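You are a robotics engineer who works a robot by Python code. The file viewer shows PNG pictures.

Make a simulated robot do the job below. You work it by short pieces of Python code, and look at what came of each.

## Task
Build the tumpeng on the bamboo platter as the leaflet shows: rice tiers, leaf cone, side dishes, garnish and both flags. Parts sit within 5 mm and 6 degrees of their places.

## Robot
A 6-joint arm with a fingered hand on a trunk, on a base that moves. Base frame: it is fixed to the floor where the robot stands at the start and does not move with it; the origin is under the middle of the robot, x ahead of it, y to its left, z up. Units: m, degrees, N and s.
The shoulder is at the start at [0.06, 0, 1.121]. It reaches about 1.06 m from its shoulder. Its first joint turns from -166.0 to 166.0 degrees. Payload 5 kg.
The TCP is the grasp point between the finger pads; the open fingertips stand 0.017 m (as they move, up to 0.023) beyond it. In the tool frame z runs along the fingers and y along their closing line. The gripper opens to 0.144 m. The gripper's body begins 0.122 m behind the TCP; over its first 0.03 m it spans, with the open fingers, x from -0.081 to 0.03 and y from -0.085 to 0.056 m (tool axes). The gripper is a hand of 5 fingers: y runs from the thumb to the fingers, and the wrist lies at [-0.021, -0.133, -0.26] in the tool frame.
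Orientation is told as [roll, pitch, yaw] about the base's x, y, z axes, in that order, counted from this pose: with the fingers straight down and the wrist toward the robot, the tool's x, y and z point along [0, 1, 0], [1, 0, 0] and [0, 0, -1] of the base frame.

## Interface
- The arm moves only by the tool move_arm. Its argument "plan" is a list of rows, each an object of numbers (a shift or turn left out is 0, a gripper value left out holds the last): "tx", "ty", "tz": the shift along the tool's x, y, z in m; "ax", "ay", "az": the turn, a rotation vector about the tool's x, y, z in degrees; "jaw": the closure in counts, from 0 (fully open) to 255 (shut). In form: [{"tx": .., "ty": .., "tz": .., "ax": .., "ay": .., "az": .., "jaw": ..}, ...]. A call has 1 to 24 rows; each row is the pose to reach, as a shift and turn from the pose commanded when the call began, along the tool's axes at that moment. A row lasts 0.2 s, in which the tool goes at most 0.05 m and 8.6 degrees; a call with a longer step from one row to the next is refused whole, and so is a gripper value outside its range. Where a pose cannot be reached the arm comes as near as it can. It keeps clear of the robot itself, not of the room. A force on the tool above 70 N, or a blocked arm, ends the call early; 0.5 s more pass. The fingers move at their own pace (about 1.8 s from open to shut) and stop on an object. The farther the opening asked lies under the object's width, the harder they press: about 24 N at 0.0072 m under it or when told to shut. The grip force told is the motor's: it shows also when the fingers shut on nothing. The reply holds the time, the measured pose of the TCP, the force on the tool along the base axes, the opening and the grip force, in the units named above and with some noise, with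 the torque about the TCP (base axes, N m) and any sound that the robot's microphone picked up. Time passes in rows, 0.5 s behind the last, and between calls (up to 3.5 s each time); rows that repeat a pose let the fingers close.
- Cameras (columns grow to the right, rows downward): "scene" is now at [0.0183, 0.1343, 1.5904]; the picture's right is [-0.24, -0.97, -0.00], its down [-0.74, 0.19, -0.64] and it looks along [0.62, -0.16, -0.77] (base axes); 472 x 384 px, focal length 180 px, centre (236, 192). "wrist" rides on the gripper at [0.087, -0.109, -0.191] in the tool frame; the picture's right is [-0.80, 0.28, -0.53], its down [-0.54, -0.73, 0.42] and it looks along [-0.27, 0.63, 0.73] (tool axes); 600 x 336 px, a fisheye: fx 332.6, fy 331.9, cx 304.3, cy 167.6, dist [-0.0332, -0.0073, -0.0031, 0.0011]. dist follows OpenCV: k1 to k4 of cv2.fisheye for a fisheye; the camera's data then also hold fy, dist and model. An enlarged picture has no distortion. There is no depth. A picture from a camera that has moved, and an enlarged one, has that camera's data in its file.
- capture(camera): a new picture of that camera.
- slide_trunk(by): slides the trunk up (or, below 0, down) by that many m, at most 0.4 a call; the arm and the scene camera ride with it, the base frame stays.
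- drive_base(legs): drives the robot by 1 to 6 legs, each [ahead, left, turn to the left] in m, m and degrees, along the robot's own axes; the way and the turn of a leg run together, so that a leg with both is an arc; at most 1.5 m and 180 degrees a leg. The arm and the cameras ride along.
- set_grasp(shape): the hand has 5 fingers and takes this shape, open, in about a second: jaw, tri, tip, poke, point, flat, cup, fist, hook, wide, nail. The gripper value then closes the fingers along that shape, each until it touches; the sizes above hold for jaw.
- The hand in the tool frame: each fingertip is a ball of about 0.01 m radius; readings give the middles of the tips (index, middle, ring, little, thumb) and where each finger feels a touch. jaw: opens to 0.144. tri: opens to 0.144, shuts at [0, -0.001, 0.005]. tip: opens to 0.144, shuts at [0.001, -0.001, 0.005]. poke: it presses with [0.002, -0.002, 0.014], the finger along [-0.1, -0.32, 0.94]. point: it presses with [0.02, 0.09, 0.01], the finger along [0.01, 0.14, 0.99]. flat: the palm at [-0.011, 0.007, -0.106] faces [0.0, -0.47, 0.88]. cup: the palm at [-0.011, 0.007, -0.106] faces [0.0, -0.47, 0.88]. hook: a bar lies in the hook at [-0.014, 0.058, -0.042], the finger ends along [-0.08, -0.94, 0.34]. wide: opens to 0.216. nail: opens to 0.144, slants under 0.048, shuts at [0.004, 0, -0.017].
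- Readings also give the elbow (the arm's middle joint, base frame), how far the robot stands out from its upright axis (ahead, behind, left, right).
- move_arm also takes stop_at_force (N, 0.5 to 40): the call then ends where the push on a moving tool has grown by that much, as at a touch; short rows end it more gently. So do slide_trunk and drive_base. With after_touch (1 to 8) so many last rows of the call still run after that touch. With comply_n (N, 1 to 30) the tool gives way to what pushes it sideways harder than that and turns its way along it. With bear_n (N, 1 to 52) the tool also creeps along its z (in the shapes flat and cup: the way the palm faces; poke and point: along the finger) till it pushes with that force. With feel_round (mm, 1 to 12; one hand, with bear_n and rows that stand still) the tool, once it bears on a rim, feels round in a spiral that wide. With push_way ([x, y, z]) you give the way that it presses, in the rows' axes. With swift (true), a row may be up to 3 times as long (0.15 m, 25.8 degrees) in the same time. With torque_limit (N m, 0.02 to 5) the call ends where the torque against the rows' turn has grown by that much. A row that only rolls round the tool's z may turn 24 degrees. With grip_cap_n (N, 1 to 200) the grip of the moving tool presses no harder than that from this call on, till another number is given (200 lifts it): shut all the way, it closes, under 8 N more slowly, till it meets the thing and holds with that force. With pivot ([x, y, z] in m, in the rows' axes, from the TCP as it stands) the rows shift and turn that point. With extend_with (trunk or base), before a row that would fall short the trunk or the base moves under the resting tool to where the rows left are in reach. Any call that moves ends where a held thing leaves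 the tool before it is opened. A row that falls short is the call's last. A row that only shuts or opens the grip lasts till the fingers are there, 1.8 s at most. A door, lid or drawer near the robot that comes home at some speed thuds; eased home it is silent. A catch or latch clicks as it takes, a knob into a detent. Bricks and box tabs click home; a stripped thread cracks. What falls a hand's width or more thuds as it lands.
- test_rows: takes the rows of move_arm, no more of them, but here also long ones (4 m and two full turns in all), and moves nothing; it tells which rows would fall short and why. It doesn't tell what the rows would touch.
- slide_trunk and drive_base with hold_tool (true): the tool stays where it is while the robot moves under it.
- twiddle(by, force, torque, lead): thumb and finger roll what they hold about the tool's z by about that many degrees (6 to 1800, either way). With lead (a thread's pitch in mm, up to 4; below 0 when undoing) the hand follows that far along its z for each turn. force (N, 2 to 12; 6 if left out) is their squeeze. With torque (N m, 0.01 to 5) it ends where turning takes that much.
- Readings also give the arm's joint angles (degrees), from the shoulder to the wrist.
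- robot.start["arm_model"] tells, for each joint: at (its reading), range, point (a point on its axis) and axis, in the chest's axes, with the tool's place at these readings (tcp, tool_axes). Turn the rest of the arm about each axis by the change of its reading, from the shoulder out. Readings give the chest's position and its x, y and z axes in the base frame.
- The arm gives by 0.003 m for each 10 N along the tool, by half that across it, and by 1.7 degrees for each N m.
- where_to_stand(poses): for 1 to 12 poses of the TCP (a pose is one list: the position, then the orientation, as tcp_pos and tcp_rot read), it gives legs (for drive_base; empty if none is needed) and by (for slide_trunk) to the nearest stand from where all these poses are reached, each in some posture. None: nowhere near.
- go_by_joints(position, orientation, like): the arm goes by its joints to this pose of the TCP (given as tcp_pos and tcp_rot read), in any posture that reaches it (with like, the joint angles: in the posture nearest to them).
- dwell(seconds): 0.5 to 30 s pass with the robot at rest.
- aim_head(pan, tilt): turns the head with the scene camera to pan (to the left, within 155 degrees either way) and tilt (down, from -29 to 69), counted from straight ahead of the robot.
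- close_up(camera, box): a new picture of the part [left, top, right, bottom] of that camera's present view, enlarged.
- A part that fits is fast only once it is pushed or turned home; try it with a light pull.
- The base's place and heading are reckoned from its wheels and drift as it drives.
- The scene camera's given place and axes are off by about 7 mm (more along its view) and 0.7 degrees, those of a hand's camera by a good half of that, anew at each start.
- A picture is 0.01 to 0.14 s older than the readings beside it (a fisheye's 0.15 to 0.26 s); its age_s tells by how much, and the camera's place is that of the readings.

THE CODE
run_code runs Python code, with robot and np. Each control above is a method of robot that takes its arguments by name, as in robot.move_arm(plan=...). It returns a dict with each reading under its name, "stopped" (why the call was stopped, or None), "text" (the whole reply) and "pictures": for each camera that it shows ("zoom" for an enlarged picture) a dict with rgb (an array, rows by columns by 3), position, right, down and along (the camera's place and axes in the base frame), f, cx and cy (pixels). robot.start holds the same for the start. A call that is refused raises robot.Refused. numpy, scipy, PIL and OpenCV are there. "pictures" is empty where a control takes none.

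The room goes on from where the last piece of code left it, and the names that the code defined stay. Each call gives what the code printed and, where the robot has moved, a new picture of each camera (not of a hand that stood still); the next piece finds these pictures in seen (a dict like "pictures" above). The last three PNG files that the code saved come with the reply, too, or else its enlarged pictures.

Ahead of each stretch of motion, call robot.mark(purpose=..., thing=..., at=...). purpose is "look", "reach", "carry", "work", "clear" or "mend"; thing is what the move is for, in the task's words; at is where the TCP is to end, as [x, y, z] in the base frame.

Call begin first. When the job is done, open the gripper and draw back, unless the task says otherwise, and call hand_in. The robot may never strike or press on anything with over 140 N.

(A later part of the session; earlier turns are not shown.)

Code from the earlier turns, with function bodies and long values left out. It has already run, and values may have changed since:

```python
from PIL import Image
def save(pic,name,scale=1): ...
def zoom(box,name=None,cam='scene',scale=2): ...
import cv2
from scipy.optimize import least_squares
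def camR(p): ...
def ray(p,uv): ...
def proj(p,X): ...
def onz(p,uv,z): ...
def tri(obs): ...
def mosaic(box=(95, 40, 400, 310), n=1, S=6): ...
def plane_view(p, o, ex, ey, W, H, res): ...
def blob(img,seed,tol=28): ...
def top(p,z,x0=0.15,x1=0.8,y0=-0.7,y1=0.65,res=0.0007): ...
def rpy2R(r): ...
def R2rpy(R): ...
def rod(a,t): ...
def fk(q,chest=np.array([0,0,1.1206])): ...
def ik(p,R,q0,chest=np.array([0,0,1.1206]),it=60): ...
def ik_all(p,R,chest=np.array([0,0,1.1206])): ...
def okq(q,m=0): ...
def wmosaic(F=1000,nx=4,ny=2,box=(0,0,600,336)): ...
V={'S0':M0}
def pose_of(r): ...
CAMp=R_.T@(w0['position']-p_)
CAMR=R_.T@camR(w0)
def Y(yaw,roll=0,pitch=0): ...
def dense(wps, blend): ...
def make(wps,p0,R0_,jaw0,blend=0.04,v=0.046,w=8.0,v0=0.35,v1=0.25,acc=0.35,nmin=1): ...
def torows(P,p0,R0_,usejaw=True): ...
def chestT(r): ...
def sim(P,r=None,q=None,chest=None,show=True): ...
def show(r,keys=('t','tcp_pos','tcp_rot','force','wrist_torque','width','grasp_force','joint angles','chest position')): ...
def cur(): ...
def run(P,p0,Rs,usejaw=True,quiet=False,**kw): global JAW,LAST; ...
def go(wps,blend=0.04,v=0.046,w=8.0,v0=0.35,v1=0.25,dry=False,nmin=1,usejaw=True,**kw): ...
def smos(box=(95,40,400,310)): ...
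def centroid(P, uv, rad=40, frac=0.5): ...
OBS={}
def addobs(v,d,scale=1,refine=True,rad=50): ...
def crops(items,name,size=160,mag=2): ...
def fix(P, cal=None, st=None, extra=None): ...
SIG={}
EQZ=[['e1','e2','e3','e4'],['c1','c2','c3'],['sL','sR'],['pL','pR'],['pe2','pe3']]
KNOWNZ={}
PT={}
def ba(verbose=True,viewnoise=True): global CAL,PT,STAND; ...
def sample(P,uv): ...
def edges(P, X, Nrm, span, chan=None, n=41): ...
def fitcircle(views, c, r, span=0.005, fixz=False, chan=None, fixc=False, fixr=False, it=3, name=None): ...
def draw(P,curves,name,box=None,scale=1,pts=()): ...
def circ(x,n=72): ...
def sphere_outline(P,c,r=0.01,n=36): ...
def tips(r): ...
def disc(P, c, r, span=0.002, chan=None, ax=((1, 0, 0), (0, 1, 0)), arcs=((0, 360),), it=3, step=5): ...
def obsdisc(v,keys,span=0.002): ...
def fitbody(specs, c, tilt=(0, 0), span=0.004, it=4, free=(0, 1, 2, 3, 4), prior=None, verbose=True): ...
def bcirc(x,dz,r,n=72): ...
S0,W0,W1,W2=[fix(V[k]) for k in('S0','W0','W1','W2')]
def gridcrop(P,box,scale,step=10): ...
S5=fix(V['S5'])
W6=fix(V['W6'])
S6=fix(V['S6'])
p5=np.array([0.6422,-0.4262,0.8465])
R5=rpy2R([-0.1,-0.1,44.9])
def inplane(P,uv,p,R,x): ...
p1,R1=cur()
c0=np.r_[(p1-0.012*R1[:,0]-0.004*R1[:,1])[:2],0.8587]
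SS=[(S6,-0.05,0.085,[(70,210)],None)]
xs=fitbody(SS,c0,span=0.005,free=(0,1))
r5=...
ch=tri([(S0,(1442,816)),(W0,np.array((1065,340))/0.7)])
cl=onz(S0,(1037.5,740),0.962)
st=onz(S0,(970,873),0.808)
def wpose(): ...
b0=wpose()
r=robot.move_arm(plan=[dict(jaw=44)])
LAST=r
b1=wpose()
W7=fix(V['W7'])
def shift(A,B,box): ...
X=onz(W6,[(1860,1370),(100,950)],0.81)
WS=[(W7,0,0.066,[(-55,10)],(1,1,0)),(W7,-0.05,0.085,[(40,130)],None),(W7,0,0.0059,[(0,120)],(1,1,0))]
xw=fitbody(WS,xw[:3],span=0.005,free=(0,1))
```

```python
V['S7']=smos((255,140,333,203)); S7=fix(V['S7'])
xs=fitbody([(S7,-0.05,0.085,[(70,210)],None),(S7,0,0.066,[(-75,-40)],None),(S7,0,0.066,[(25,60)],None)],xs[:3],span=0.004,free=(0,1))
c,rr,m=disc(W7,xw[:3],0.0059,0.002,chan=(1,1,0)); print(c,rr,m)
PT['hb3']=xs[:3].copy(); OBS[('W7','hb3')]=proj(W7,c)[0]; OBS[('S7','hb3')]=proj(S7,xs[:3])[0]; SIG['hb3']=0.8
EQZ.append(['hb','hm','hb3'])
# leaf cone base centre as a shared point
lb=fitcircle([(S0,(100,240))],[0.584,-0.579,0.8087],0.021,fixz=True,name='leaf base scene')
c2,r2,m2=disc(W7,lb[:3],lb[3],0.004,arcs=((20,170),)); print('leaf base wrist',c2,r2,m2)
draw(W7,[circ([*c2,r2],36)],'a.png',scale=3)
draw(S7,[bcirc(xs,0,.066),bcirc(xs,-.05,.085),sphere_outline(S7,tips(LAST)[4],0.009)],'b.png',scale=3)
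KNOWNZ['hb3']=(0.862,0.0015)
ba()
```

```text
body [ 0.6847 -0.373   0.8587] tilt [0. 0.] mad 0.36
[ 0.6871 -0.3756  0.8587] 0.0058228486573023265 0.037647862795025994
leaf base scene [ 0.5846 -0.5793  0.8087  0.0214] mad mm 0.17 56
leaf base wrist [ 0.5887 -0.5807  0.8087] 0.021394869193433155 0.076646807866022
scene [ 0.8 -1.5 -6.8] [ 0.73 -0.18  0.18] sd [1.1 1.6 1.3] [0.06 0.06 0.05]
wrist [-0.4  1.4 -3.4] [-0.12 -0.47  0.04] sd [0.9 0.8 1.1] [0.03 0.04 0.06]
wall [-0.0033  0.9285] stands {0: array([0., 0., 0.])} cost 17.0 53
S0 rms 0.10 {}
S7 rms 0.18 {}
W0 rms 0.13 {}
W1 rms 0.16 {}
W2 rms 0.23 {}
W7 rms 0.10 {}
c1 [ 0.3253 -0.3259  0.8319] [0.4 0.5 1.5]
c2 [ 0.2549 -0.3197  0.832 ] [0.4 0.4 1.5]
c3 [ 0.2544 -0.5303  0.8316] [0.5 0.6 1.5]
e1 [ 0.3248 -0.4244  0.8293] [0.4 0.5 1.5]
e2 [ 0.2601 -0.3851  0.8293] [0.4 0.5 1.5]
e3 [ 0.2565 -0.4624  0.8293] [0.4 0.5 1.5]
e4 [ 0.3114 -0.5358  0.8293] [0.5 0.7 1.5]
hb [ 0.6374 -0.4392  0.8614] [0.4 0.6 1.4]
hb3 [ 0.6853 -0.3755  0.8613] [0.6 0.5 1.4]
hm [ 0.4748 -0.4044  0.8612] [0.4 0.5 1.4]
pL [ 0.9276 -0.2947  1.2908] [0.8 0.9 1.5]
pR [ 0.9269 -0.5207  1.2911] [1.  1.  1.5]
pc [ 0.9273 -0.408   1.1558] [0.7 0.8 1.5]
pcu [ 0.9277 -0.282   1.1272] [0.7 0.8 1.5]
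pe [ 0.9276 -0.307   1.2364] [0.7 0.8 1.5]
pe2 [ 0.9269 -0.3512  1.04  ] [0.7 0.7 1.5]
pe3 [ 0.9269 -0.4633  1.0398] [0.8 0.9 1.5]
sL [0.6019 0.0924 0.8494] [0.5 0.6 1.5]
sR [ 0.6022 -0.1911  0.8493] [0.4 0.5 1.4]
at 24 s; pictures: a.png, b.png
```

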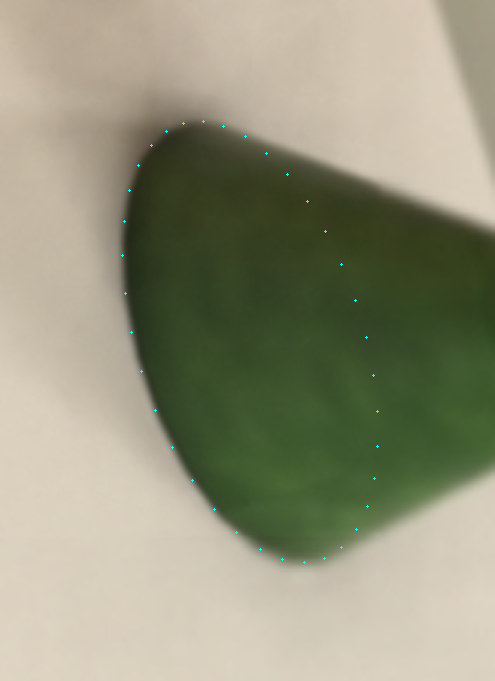

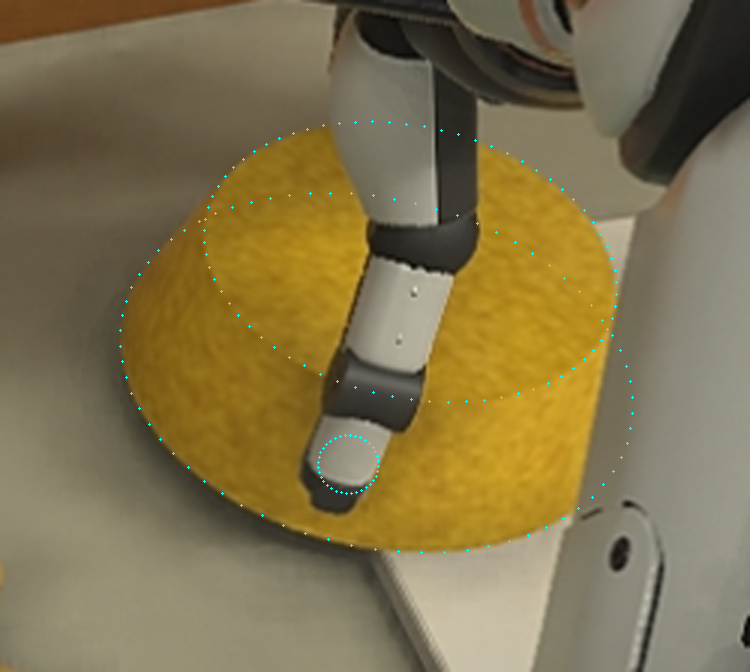

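```python
robot.mark(purpose='mend',thing='big rice tier',at=[0.688,-0.366,0.843])
rows=[dict(tx=-0.002,ty=-0.003,tz=0.001,jaw=48),dict(tx=-0.0043,ty=-0.0054,tz=0.002,jaw=56)]
for i in range(1,9): rows.append(dict(tx=-0.0043,ty=-0.0054,tz=0.002+0.0004*i,jaw=255))
rows+=[rows[-1]]*7
r=robot.move_arm(plan=rows); LAST=r; JAW=255; print(r['text'])
```

```text
t: 29.2
tcp_pos: [0.6874, -0.3653, 0.8455]
tcp_rot: [0.1, 0.2, -29.7]
force: [0.3, 3.2, 6.7]
mean force: [0.02, 2.64, 5.96]
wrist_torque: [0.04, 0.17, -0.05]
width: 0.1353
grasp_force: 24.0
shape: wide
fingertips: [[0.0089, 0.0751, 0.0062], [-0.0165, 0.0806, 0.006], [-0.0387, 0.0733, -0.0012], [-0.0606, 0.0729, -0.0226], [-0.0008, -0.0808, 0.0042]]
touch: [[0.0067, 0.0698, 0.0076], [-0.0143, 0.0724, 0.008], [-0.0364, 0.0662, 0.0028], -, [-0.0022, -0.0732, 0.0058]]
joint angles: [32.5, 42.0, 0.0, 90.7, 6.8, 12.2, -14.9]
elbow: [0.2817, -0.1434, 1.3582]
joints allow a turn about the tool's z of: [0.0, 0.0]
trunk travel left (down, up): [-0.53, 0.06]
robot x, y, heading: [-0.0009, 0.0021, 0.2]
stands out: [0.779, 0.319, 0.319, 0.468]
chest position: [0.0018, 0.0004, 1.1202]
chest axes: [[1.0, 0.0, -0.001], [0.0, 1.0, 0.0003], [0.001, -0.0003, 1.0]]
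head pan, tilt: [-14.1, 50.2]
at 29 s; pictures: scene, wrist
```

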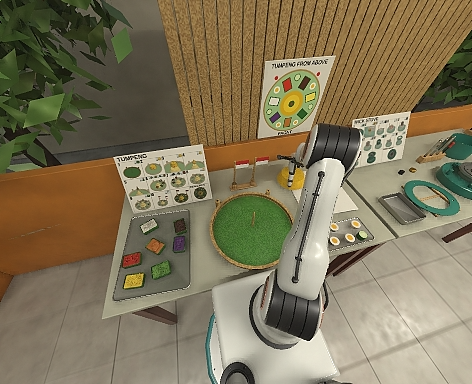

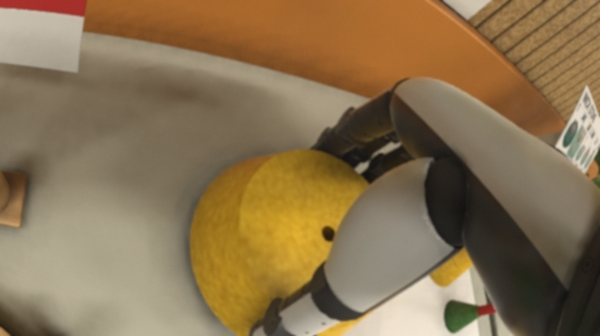

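```python
robot.mark(purpose='carry',thing='big rice tier',at=[0.425,-0.05,0.843])
r=robot.move_arm(plan=[dict(tz=-0.001*i) for i in (1.5,3,4.5,6,7,8,9,10,11,11,11,11)]); LAST=r; print(r['text'])
V['W8']=wmosaic(nx=3,ny=2,box=(0,100,500,336)); W8=fix(V['W8'])
V['S8']=smos((255,140,333,203)); S8=fix(V['S8'])
WS=[(W8,0,0.066,[(-55,10)],(1,1,0)),(W8,-0.05,0.085,[(40,130)],None),(W8,0,0.0059,[(0,120)],(1,1,0))]
SS=[(S8,-0.05,0.085,[(70,210)],None),(S8,0,0.066,[(-75,-40)],None),(S8,0,0.066,[(25,60)],None)]
x8=fitbody(WS+SS,PT['hb3']+[-0.002,0,0.002],span=0.005)
draw(W8,[bcirc(x8,0,.066),bcirc(x8,-.05,.085),bcirc(x8,0,.0059,12)],'a.png',scale=1.3)
draw(S8,[bcirc(x8,0,.066),bcirc(x8,-.05,.085)],'b.png',scale=3)
```

```text
t: 31.9
tcp_pos: [0.6869, -0.3655, 0.8512]
tcp_rot: [0.2, 0.1, -29.7]
force: [0.7, -0.3, -7.1]
mean force: [0.22, 0.03, -7.8]
wrist_torque: [0.04, 0.06, -0.01]
width: 0.136
grasp_force: 24.0
shape: wide
fingertips: [[0.0089, 0.0751, 0.0062], [-0.0165, 0.0806, 0.006], [-0.0391, 0.0726, 0.0011], [-0.0606, 0.0729, -0.0226], [-0.0006, -0.0781, 0.0043]]
touch: [[0.0072, 0.0689, 0.0076], [-0.0141, 0.0728, 0.0074], [-0.0375, 0.0649, 0.0045], -, [-0.0028, -0.0704, 0.007]]
joint angles: [32.6, 41.2, 0.0, 91.3, 7.4, 12.3, -15.5]
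elbow: [0.2812, -0.143, 1.3605]
joints allow a turn about the tool's z of: [0.0, 0.0]
trunk travel left (down, up): [-0.53, 0.06]
robot x, y, heading: [-0.0009, 0.0021, 0.2]
stands out: [0.778, 0.319, 0.319, 0.468]
chest position: [0.0025, -0.0002, 1.1202]
chest axes: [[1.0, 0.0, -0.0017], [0.0, 1.0, 0.0009], [0.0017, -0.0009, 1.0]]
head pan, tilt: [-14.1, 50.2]
body [ 0.6826 -0.3763  0.8622] tilt [-1.45 -2.24] mad 0.41
at 32 s; pictures: scene, wrist, a.png, b.png
```

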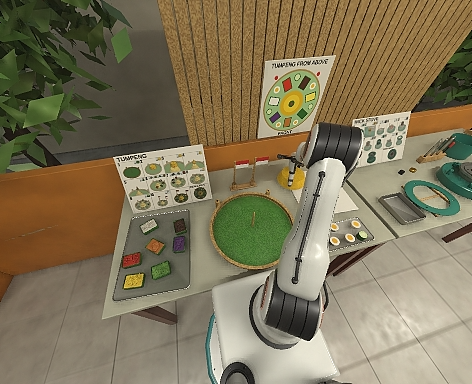

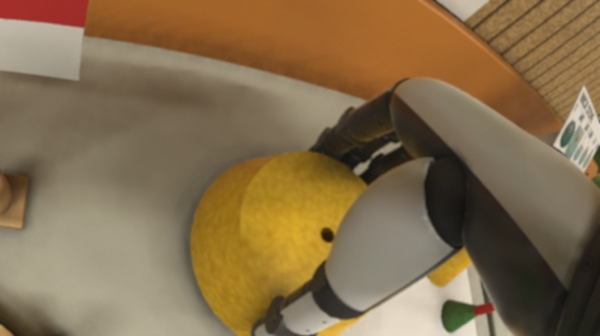

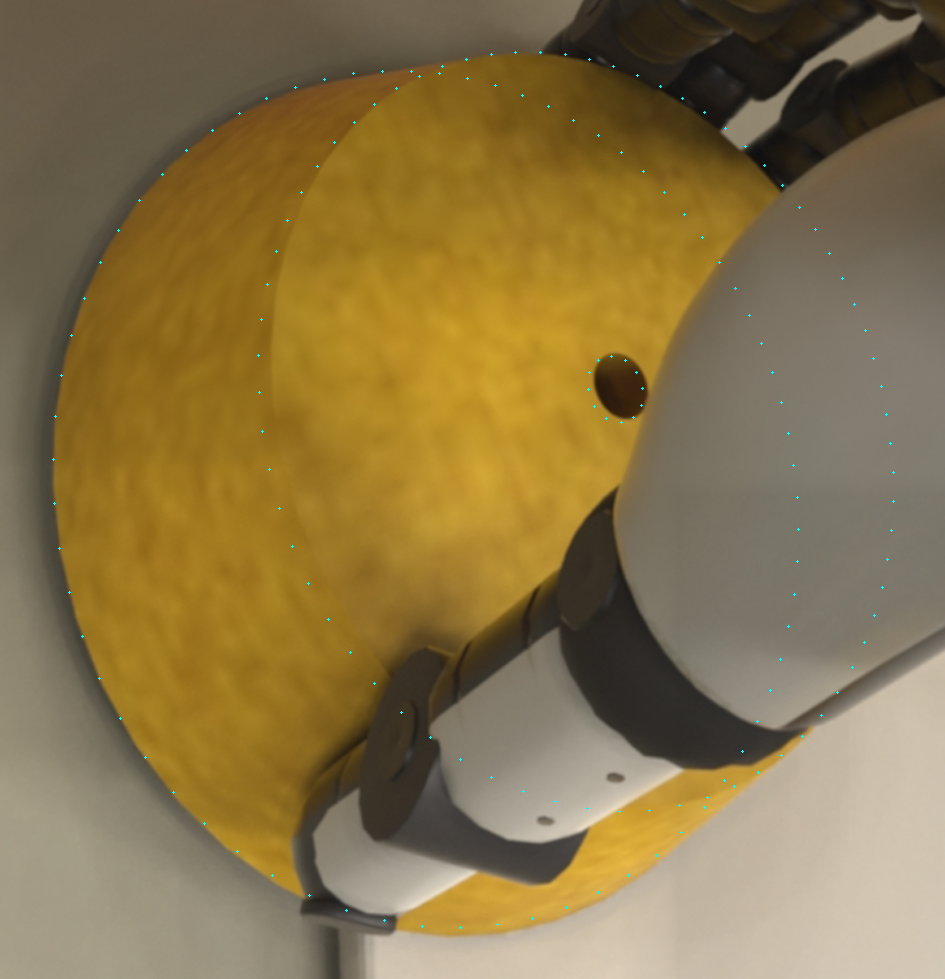

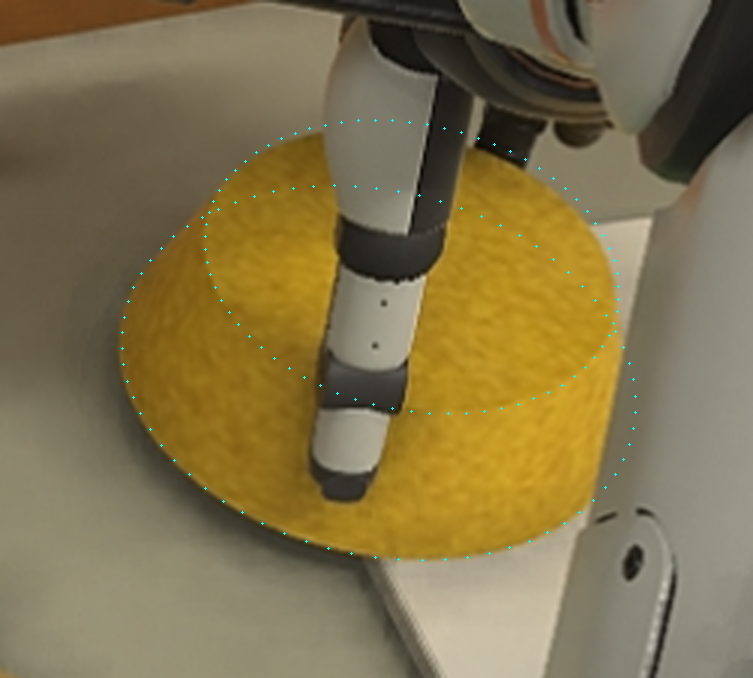

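```python
def yel(P):
    Q={k:v for k,v in P.items() if k!='blur'}; g=P['rgb'].astype(np.float32)
    y=np.clip(((g[...,0]+g[...,1])/2-g[...,2])/((g[...,0]+g[...,1])/2+10),0,1)*255
    Q['rgb']=np.dstack([y,y,y]).astype(np.uint8); return Q
NEG=(-1,0,0)
def tierspecs(W=None,S=None,rt=.066,rb=.085,wa=((-55,8),(42,128),(0,150)),sa=((70,205),(-72,-40),(25,60))):
    L=[]
    if W is not None: Wy=yel(W); L+=[(Wy,0,rt,[wa[0]],NEG),(Wy,-0.05,rb,[wa[1]],NEG),(W,0,0.0059,[wa[2]],(1,1,0))]
    if S is not None: Sy=yel(S); L+=[(Sy,-0.05,rb,[sa[0]],NEG),(Sy,0,rt,sa[1:],NEG)]
    return L
W7,S7=fix(V['W7']),fix(V['S7'])
for nm,W_,S_ in(('rest',W7,S7),('now',W8,S8)):
    print(nm)
    sw=tierspecs(W_,wa=((-55,8),(42,128),(0,360)))+([(yel(W_),-0.05,.085,[(175,225)],NEG)] if nm=='now' else [])
    a=fitbody(sw,PT['hb3'],span=0.005,it=5)
    b=fitbody(tierspecs(None,S_),PT['hb3'],span=0.005,it=5,free=(0,1))
    c=fitbody(sw+tierspecs(None,S_),a[:3],span=0.003,it=5)
draw(W8,[bcirc(a,0,.066),bcirc(a,-.05,.085),bcirc(a,0,.0059,12)],'a.png',scale=1.3)
draw(S8,[bcirc(a,0,.066),bcirc(a,-.05,.085)],'b.png',scale=3)
```

```text
rest
body [ 0.6855 -0.376   0.8607] tilt [0.1  0.35] mad 0.05
body [ 0.6847 -0.374   0.8613] tilt [0. 0.] mad 0.57
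body [ 0.6855 -0.376   0.8605] tilt [-0.05  0.12] mad 0.17
now
body [ 0.6829 -0.3769  0.863 ] tilt [ 0.17 -0.79] mad 0.08
body [ 0.6825 -0.3747  0.8613] tilt [0. 0.] mad 0.67
body [ 0.683  -0.3772  0.8625] tilt [ 0.46 -0.75] mad 0.16
at 32 s; pictures: a.png, b.png
```

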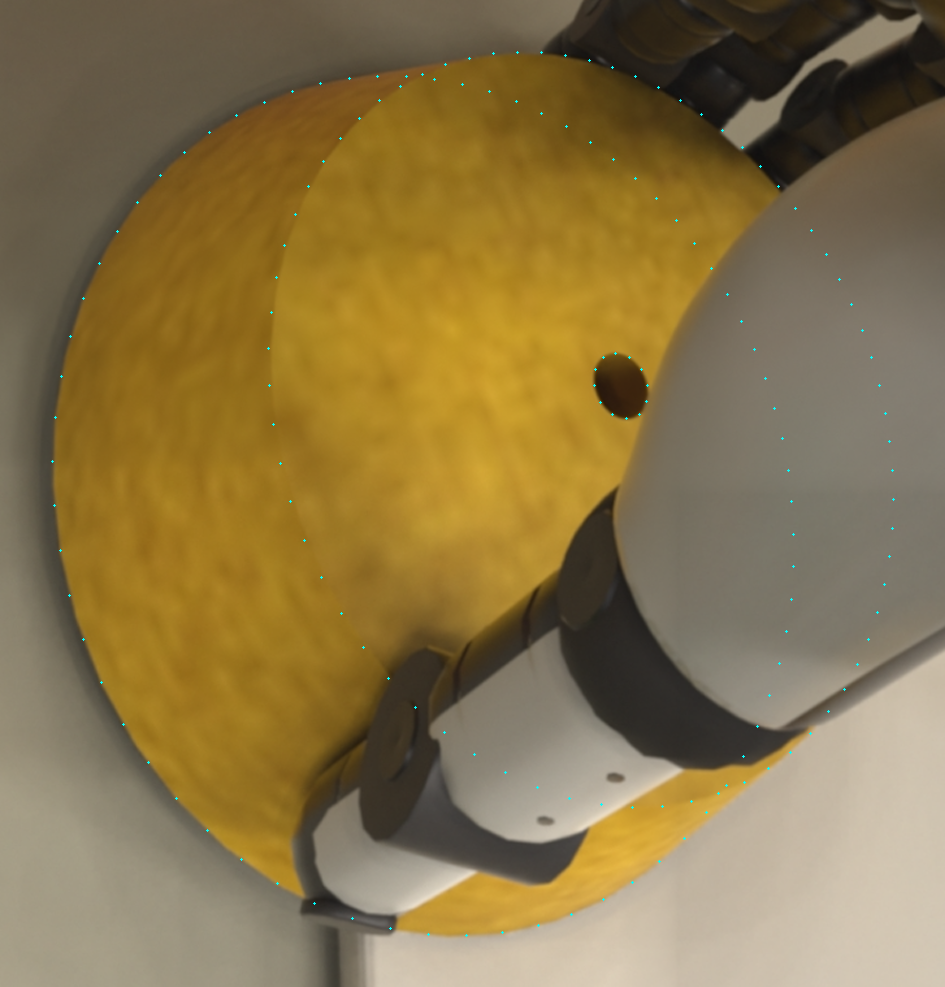

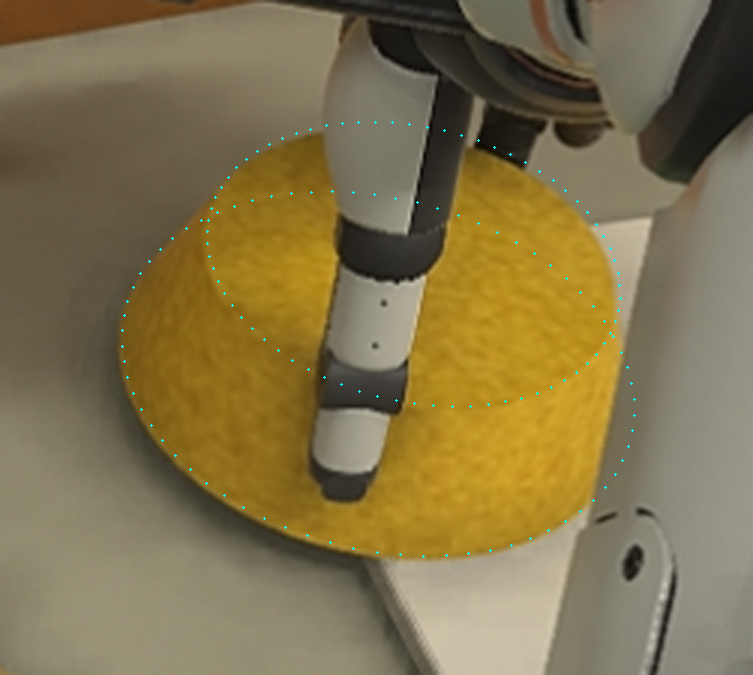

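```python
p1,R1=cur(); inh0=R1.T@(a[:3]-p1); print('in hand before',inh0)
r=robot.move_arm(plan=[dict(tz=-0.001*i) for i in (0.5,1.5,3,5,7,9,11,12.5,13.5,14,14,14,14)]); LAST=r; print(r['text'])
V['W9']=wmosaic(nx=3,ny=2,box=(0,100,500,336)); W9=fix(V['W9'])
def campose(W):  # tool pose from the wrist picture's given camera place
    Rt=camR(W)@CAMR.T; return W['position']-Rt@CAMp,Rt
p2,R2_=cur()
sw=tierspecs(W9,wa=((-55,8),(42,128),(0,360)))+[(yel(W9),-0.05,.085,[(175,225)],NEG)]
a9=fitbody(sw,p2+R2_@inh0,span=0.006,it=6); print('in hand',R2_.T@(a9[:3]-p2))
draw(W9,[bcirc(a9,0,.066),bcirc(a9,-.05,.085),bcirc(a9,0,.0059,12)],'a.png',scale=1.0)
```

```text
in hand before [-0.0118  0.0022 -0.0118]
t: 34.6
tcp_pos: [0.6871, -0.3664, 0.865]
tcp_rot: [0.2, 0.1, -29.7]
force: [1.0, 1.3, -5.5]
mean force: [0.59, 0.61, -5.74]
wrist_torque: [0.08, -0.02, -0.04]
width: 0.131
grasp_force: 23.4
shape: wide
fingertips: [[0.0086, 0.0691, 0.0069], [-0.0157, 0.075, 0.0058], [-0.0394, 0.0691, 0.0011], [-0.061, 0.0704, -0.0226], [-0.0005, -0.0723, 0.0059]]
touch: [[0.0062, 0.0633, 0.0088], [-0.0137, 0.0686, 0.009], [-0.0369, 0.0612, 0.0038], -, [-0.0027, -0.0644, 0.0083]]
joint angles: [32.6, 39.9, 0.0, 91.2, 6.0, 13.9, -14.9]
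elbow: [0.2776, -0.1384, 1.3666]
joints allow a turn about the tool's z of: [0.0, 0.0]
trunk travel left (down, up): [-0.53, 0.06]
robot x, y, heading: [-0.0009, 0.0021, 0.2]
stands out: [0.777, 0.319, 0.319, 0.468]
chest position: [0.0024, -0.0001, 1.1202]
chest axes: [[1.0, 0.0, -0.0016], [0.0, 1.0, 0.0008], [0.0016, -0.0008, 1.0]]
head pan, tilt: [-14.1, 50.2]
body [ 0.6784 -0.3759  0.8777] tilt [ 0.49 -4.6 ] mad 0.30
in hand [-0.0125 -0.0029 -0.0127]
at 35 s; pictures: scene, wrist, a.png
```

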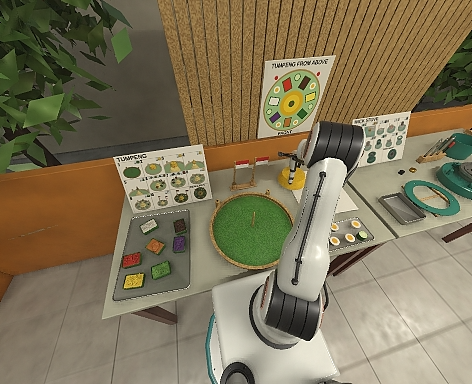

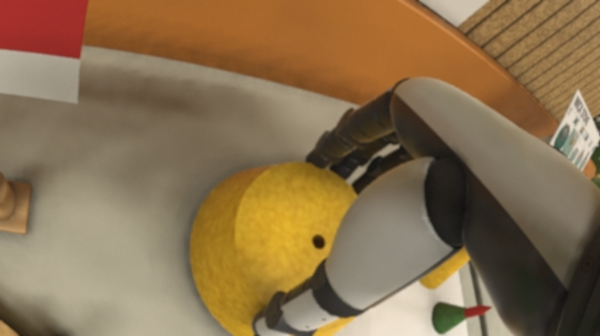

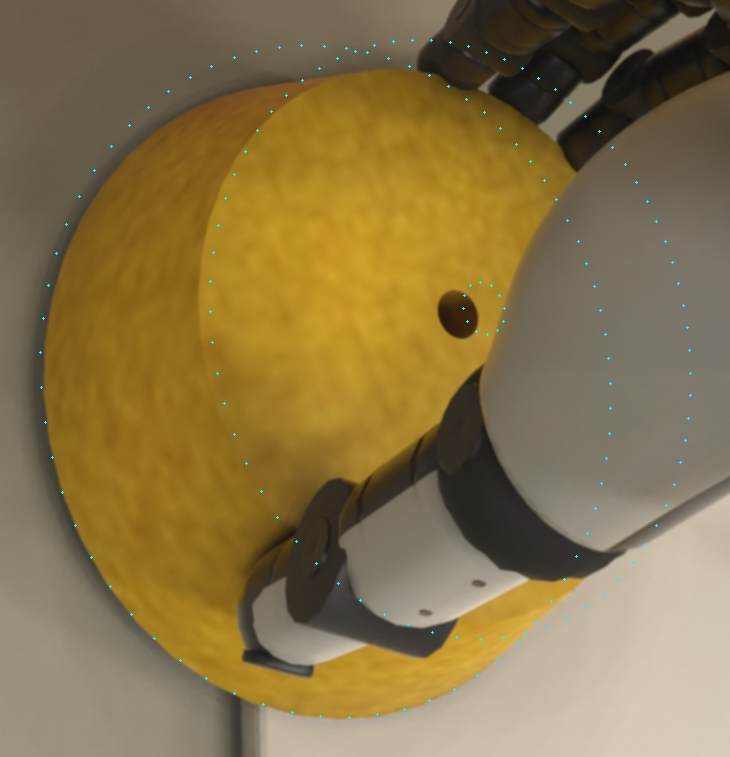

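```python
robot.mark(purpose='mend',thing='big rice tier',at=[0.686,-0.367,0.83])
rows=[dict(tz=0.002,jaw=85),dict(tz=0.004,tx=-0.001,jaw=85),dict(tz=0.005,tx=-0.002,jaw=85),dict(tz=0.0055,tx=-0.002,jaw=85)]
rows+=[dict(tz=0.0055,tx=-0.002,jaw=255)]*4
r=robot.move_arm(plan=rows,grip_cap_n=200); LAST=r; JAW=255; print(r['text'])
```

```text
t: 36.8
tcp_pos: [0.6846, -0.3686, 0.862]
tcp_rot: [0.2, 0.1, -29.7]
force: [0.5, 1.5, 3.0]
mean force: [0.07, -0.15, 1.15]
wrist_torque: [0.05, 0.09, 0.09]
width: 0.1287
grasp_force: 24.1
shape: wide
fingertips: [[0.009, 0.0707, 0.0058], [-0.0165, 0.0752, 0.0063], [-0.039, 0.0692, 0.001], [-0.061, 0.0704, -0.0226], [-0.0004, -0.073, 0.0051]]
touch: [[0.0067, 0.0652, 0.0081], [-0.0141, 0.0683, 0.0088], [-0.0363, 0.0609, 0.0026], -, [-0.0014, -0.0651, 0.0088]]
joint angles: [32.8, 40.3, 0.0, 91.1, 6.5, 13.7, -15.6]
elbow: [0.2745, -0.1398, 1.365]
joints allow a turn about the tool's z of: [0.0, 0.0]
trunk travel left (down, up): [-0.53, 0.06]
robot x, y, heading: [-0.0009, 0.0021, 0.2]
stands out: [0.776, 0.319, 0.319, 0.469]
chest position: [0.0019, 0.0002, 1.1202]
chest axes: [[1.0, 0.0001, -0.0011], [-0.0001, 1.0, 0.0006], [0.0011, -0.0006, 1.0]]
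head pan, tilt: [-14.1, 50.2]
at 37 s; pictures: scene, wrist
```

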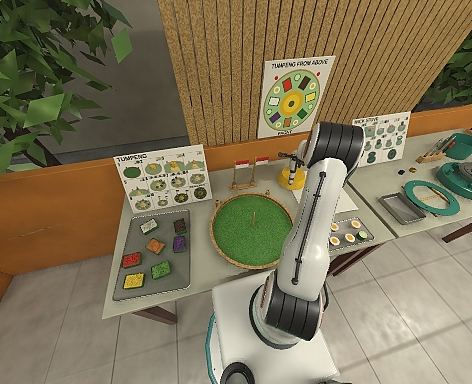

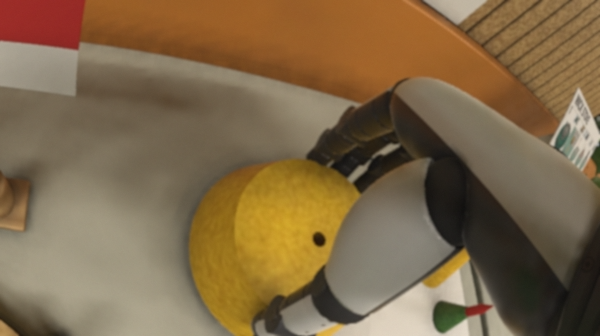

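```python
r=robot.move_arm(plan=[dict(tz=0.002*i) for i in range(1,11)]+[dict(tz=0.02)]*2,stop_at_force=30); LAST=r; print(r['text'])
```

```text
t: 39.5
tcp_pos: [0.6869, -0.3695, 0.8614]
tcp_rot: [0.2, 0.1, -29.7]
force: [-2.3, 2.6, 5.4]
wrist_torque: [0.06, 0.1, 0.0]
width: 0.127
grasp_force: 23.8
shape: wide
fingertips: [[0.0084, 0.0698, 0.0063], [-0.016, 0.0744, 0.0051], [-0.0394, 0.0682, 0.0005], [-0.061, 0.0704, -0.0226], [0.0018, -0.0738, 0.0059]]
touch: [[0.0072, 0.0631, 0.0086], [-0.0142, 0.0674, 0.0078], [-0.0373, 0.0599, 0.0041], -, [-0.0008, -0.0664, 0.0071]]
joint angles: [32.8, 40.7, 0.0, 90.4, 6.1, 14.1, -15.3]
elbow: [0.2803, -0.1434, 1.3632]
joints allow a turn about the tool's z of: [0.0, 0.0]
trunk travel left (down, up): [-0.53, 0.06]
robot x, y, heading: [-0.0009, 0.002, 0.2]
stands out: [0.779, 0.319, 0.319, 0.47]
chest position: [0.0016, 0.0003, 1.1199]
chest axes: [[1.0, -0.0002, -0.0009], [0.0002, 1.0, 0.0004], [0.0009, -0.0004, 1.0]]
head pan, tilt: [-14.1, 50.2]
stopped in row 11: the force on the tool changed by as much as was asked; the commanded pose now lies on the row's line, as far along as the tool got
at 40 s; pictures: scene, wrist
```

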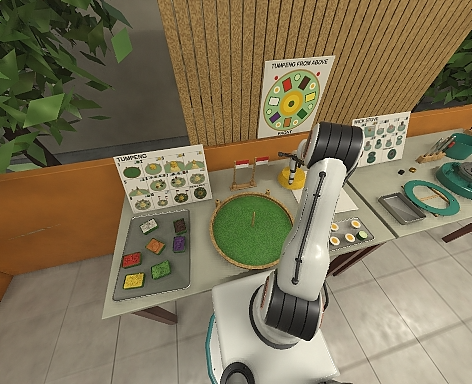

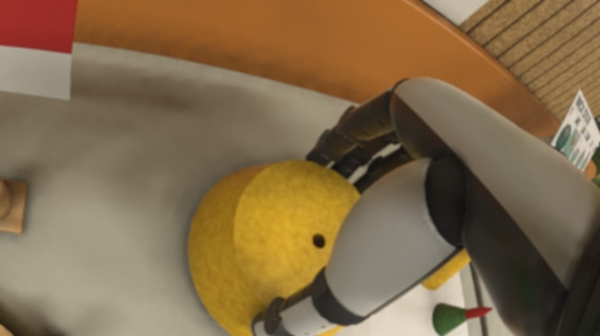

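```python
zs=[4,8,12,15,17,19,20,21,22,23,24,25,26,27,28,28,28,28]
axs=[0,0,0,2,4,4,0,-4,-4,0,4,4,0,-4,-4,-1.5,0,0]
r=robot.move_arm(plan=[dict(tz=z/1000,ax=a) for z,a in zip(zs,axs)]+[dict(tz=0.028)]); LAST=r; print(r['text'])
```

```text
t: 43.9
tcp_pos: [0.6903, -0.3715, 0.8458]
tcp_rot: [-0.2, -2.4, -29.9]
force: [-9.9, 4.0, 25.0]
mean force: [-9.06, 3.82, 24.89]
wrist_torque: [-0.46, -0.65, -0.16]
width: 0.128
grasp_force: 24.0
shape: wide
fingertips: [[0.0091, 0.0729, 0.0048], [-0.0179, 0.0765, 0.0047], [-0.0397, 0.0714, -0.0002], [-0.061, 0.0704, -0.0226], [0.0044, -0.0803, 0.0026]]
touch: [[0.0068, 0.0662, 0.0085], [-0.0161, 0.0705, 0.0073], [-0.038, 0.0624, 0.0017], -, [0.0025, -0.0739, 0.0062]]
joint angles: [32.6, 42.1, 0.0, 91.9, 11.1, 8.0, -17.3]
elbow: [0.2823, -0.1417, 1.3562]
joints allow a turn about the tool's z of: [0.0, 0.0]
trunk travel left (down, up): [-0.53, 0.06]
robot x, y, heading: [-0.0011, 0.0021, 0.2]
stands out: [0.779, 0.319, 0.319, 0.472]
chest position: [-0.0005, 0.0006, 1.1198]
chest axes: [[1.0, -0.0002, 0.0007], [0.0002, 1.0, -0.0004], [-0.0007, 0.0004, 1.0]]
head pan, tilt: [-14.1, 50.2]
at 44 s; pictures: scene, wrist
```

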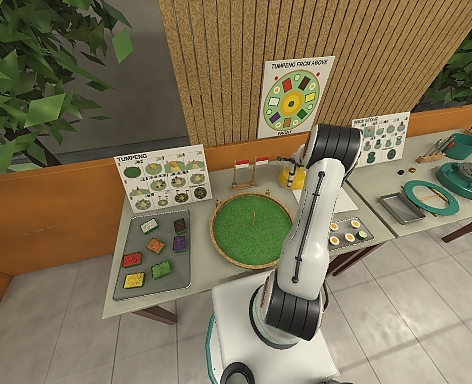

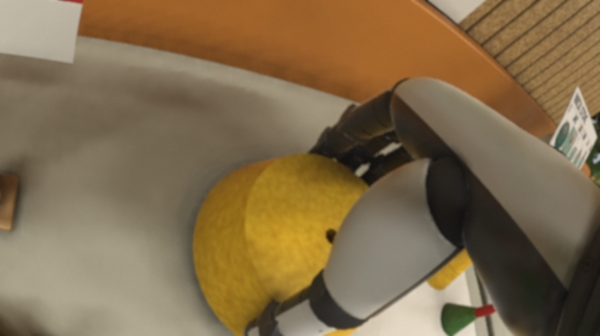

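```python
zs=[1,3,5,6,7,8,9,10,11,12,12.5,12.5,12.5,12.5,12.5]
axs=[2,4,5,5,1,-3.5,-3.5,0,3.5,4.5,4.5,2,0,0,0]
r=robot.move_arm(plan=[dict(tz=z/1000,ax=a) for z,a in zip(zs,axs)]); LAST=r; print(r['text'])
```

```text
t: 47.5
tcp_pos: [0.6925, -0.3724, 0.8375]
tcp_rot: [0.1, -0.9, -29.7]
force: [0.3, 1.8, 31.9]
mean force: [-0.23, 1.8, 31.52]
wrist_torque: [-0.03, 0.1, -0.19]
width: 0.1293
grasp_force: 23.4
shape: wide
fingertips: [[0.0099, 0.0751, 0.0048], [-0.0184, 0.0796, 0.004], [-0.0401, 0.0727, -0.001], [-0.061, 0.0704, -0.0226], [0.0041, -0.0828, 0.002]]
touch: [[0.0074, 0.0685, 0.0072], [-0.0155, 0.0731, 0.0078], [-0.0382, 0.0657, 0.0015], -, [0.0015, -0.0764, 0.0046]]
joint angles: [32.8, 43.6, 0.0, 90.0, 9.9, 10.1, -17.2]
elbow: [0.2901, -0.1489, 1.3506]
joints allow a turn about the tool's z of: [0.0, 0.0]
trunk travel left (down, up): [-0.53, 0.06]
robot x, y, heading: [-0.0007, 0.002, 0.2]
stands out: [0.782, 0.319, 0.319, 0.474]
chest position: [-0.0004, 0.0004, 1.1202]
chest axes: [[1.0, 0.0002, 0.0004], [-0.0002, 1.0, -0.0004], [-0.0004, 0.0004, 1.0]]
head pan, tilt: [-14.1, 50.2]
at 48 s; pictures: scene, wrist
```

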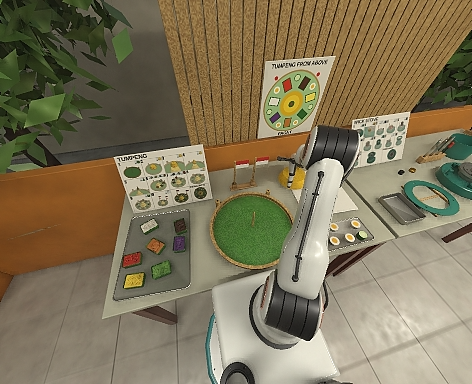

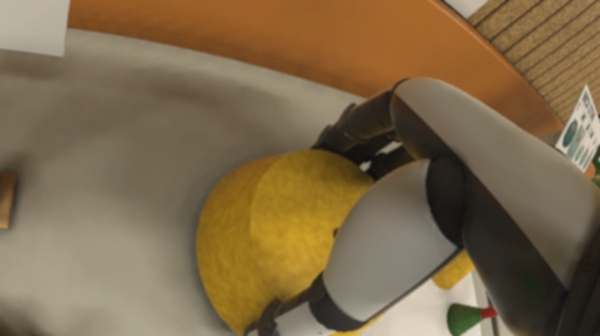

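```python
V['W10']=wmosaic(nx=3,ny=2,box=(0,100,500,336)); W10=fix(V['W10'])
p2,R2_=cur()
sw=tierspecs(W10,wa=((-40,8),(42,120),(20,100)))[:2]
a10=fitbody(sw,[0.684,-0.384,0.8607],span=0.008,it=6,free=(0,1)); print('in hand',R2_.T@(a10[:3]-p2))
draw(W10,[bcirc(a10,0,.066),bcirc(a10,-.05,.085),bcirc(a10,0,.0059,12)],'a.png',scale=1.0)
T=np.array([[0.0074, 0.0685], [-0.0155, 0.0731], [-0.0382, 0.0657],[0.0015, -0.0764]]); hh=np.array([0.0072,0.0078,0.0015,0.0046])
s=least_squares(lambda y:np.linalg.norm(T-y[:2],axis=1)-(y[2]+0.38*(hh-0.006)),[0,0,0.075]); print(s.x,s.fun)
V['S10']=smos((255,140,333,203)); S10=fix(V['S10'])
b=fitbody(tierspecs(None,S10),a10[:3],span=0.005,it=5,free=(0,1)); print(R2_.T@(b[:3]-p2))
draw(S10,[bcirc(b,0,.066),bcirc(b,-.05,.085),np.linspace([0.411,-0.3318,0.8113],[0.7355,-0.3514,0.8113],60)],'b.png',scale=3)
```

```text
body [ 0.685  -0.3857  0.8607] tilt [0. 0.] mad 0.24
in hand [-0.0152  0.0005 -0.0232]
[-0.0146 -0.0035  0.0752] [-0.0004  0.0007 -0.0004  0.    ]
body [ 0.6838 -0.382   0.8607] tilt [0. 0.] mad 0.61
[-0.0127 -0.0025 -0.0233]
at 48 s; pictures: a.png, b.png
```

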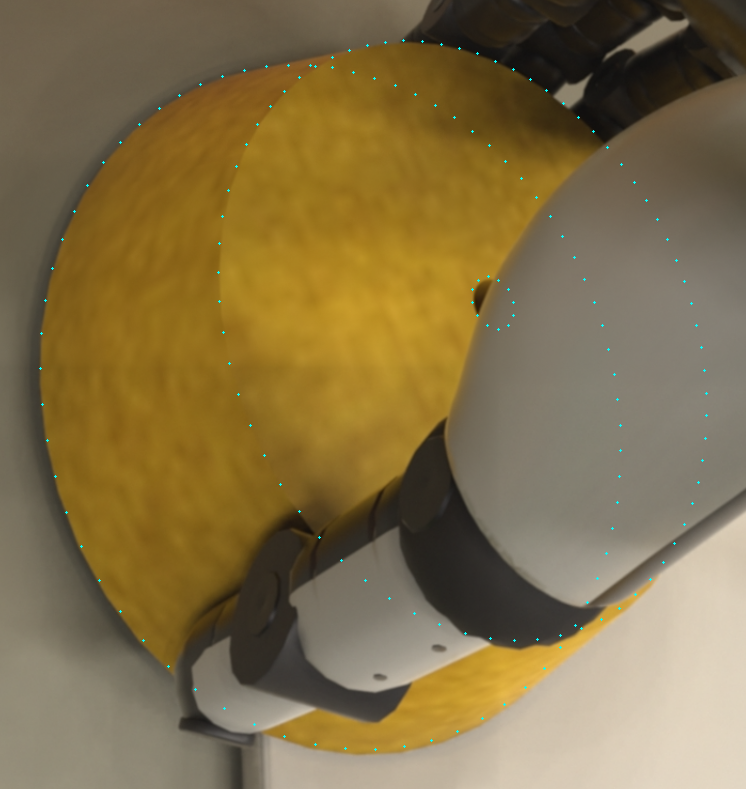

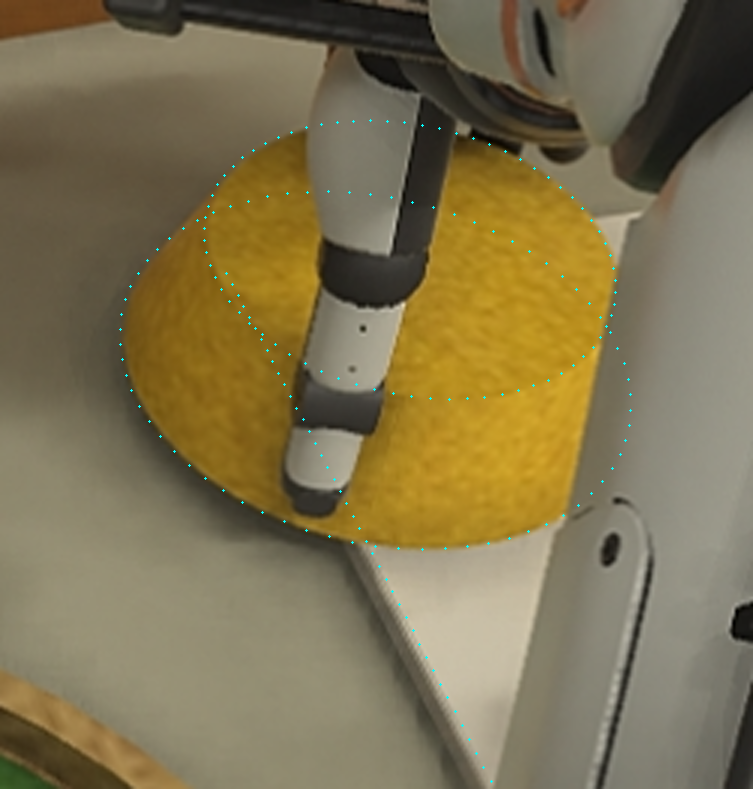

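```python
robot.mark(purpose='carry',thing='big rice tier',at=[0.44,-0.05,0.835])
zs=[4,9,14,18,20.5,22,23.5,25,27,29,31,32.5,33.5,34,34,34,34]
rows=[dict(tz=-z/1000,ty=0.004*min(1,z/18),ax=-0.8*min(1,z/18),ay=0.4*min(1,z/18)) for z in zs]
r=robot.move_arm(plan=rows); LAST=r; print(r['text'])
V['W11']=wmosaic(nx=3,ny=2,box=(0,100,500,336)); W11=fix(V['W11'])
p2,R2_=cur()
sw=tierspecs(W11,wa=((-40,8),(42,120),(20,100)))
a11=fitbody(sw[:2],p2+R2_@[-0.015,0,-0.023],span=0.008,it=6,free=(0,1,2)); print('in hand',R2_.T@(a11[:3]-p2))
draw(W11,[bcirc(a11,0,.066),bcirc(a11,-.05,.085),bcirc(a11,0,.0059,12)],'a.png',scale=1.0)
V['S11']=smos((255,140,333,203)); S11=fix(V['S11'])
draw(S11,[bcirc(a11,0,.066),bcirc(a11,-.05,.085)],'b.png',scale=3)
```

```text
t: 51.0
tcp_pos: [0.6921, -0.3711, 0.8485]
tcp_rot: [0.7, -0.7, -29.9]
force: [-0.7, 0.7, -1.6]
mean force: [0.17, -0.07, -2.07]
wrist_torque: [0.07, -0.07, -0.02]
width: 0.13
grasp_force: 23.9
shape: wide
fingertips: [[0.0099, 0.0751, 0.0048], [-0.0186, 0.0797, 0.0048], [-0.0401, 0.0723, 0.0002], [-0.061, 0.0704, -0.0226], [0.0035, -0.0823, 0.0033]]
touch: [[0.0084, 0.0684, 0.0082], [-0.0162, 0.0728, 0.0072], [-0.0378, 0.0654, 0.0022], -, [0.0017, -0.0737, 0.0056]]
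joint angles: [33.0, 42.0, 0.0, 90.4, 11.3, 11.8, -19.0]
elbow: [0.2822, -0.1452, 1.3582]
joints allow a turn about the tool's z of: [0.0, 0.0]
trunk travel left (down, up): [-0.53, 0.06]
robot x, y, heading: [-0.0009, 0.0021, 0.2]
stands out: [0.782, 0.319, 0.319, 0.473]
chest position: [0.0014, -0.0009, 1.1202]
chest axes: [[1.0, 0.0, -0.0017], [0.0, 1.0, 0.0009], [0.0017, -0.0009, 1.0]]
head pan, tilt: [-14.1, 50.2]
body [ 0.6869 -0.3843  0.8695] tilt [0. 0.] mad 0.30
in hand [-0.0137  0.0023 -0.0211]
at 51 s; pictures: scene, wrist, a.png, b.png
```

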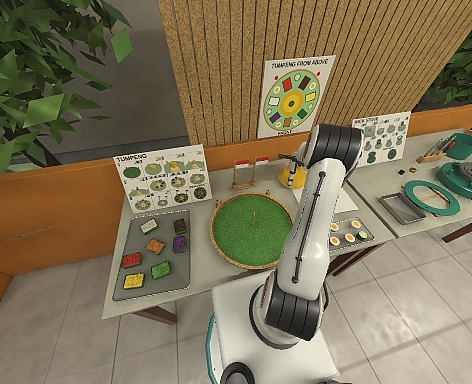

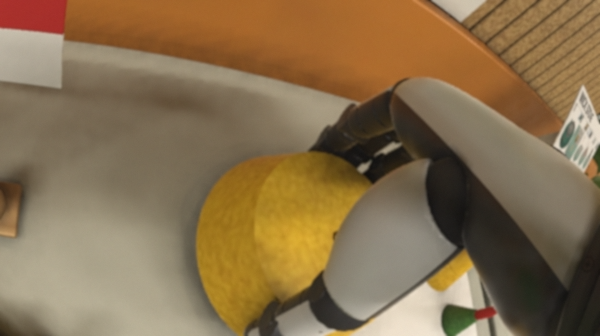

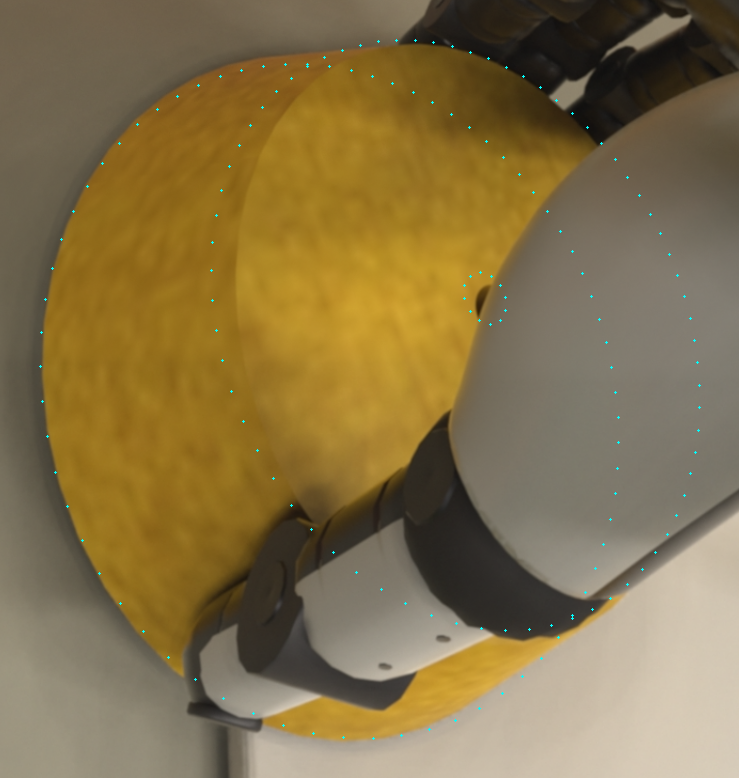

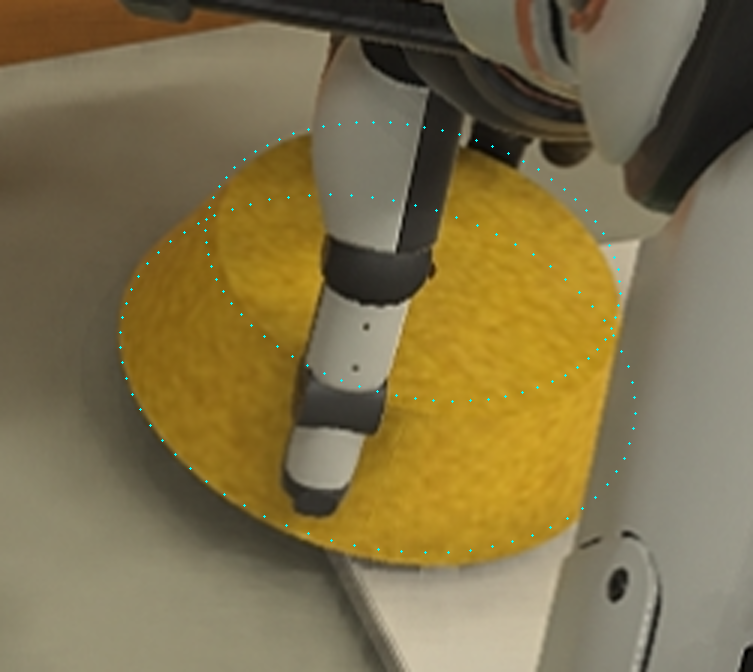

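```python
sw=tierspecs(W11,wa=((-40,8),(42,120),(30,110)))+[(yel(W11),-0.05,.085,[(180,220)],NEG),(W11,0,.066,[(40,130)],None)]
a11=fitbody(sw,[0.684,-0.387,0.870],tilt=(5,-2),span=0.005,it=6); print('in hand',R2_.T@(a11[:3]-p2))
bz=bcirc(a11,-.05,.085); print('lowest',bz[bz[:,2].argmin()],'highest',bz[bz[:,2].argmax()])
draw(W11,[bcirc(a11,0,.066),bcirc(a11,-.05,.085),bcirc(a11,0,.0059,12)],'a.png',scale=1.0)
V['S11']=smos((255,140,385,235)); S11=fix(V['S11']); S0=fix(V['S0'])
print('sR',disc(S11,PT['sR'],0.0054,0.003,chan=(1,1,0))[0]-PT['sR'])
A=top(S0,0.8113,0.38,0.80,-0.70,-0.15,0.0006); B=top(S11,0.8113,0.38,0.80,-0.70,-0.15,0.0006)
Image.fromarray(((A.astype(int)+B)//2).astype(np.uint8)).save('c.png')
draw(S11,[bcirc(a11,0,.066),bcirc(a11,-.05,.085)],'b.png',scale=3)
```

```text
body [ 0.684  -0.3863  0.8699] tilt [ 4.4  -3.14] mad 0.09
in hand [-0.017   0.0008 -0.0216]
lowest [ 0.6382 -0.4518  0.8122] highest [ 0.7353 -0.3132  0.8282]
sR [0.0003 0.     0.    ]
at 51 s; pictures: a.png, c.png, b.png
```

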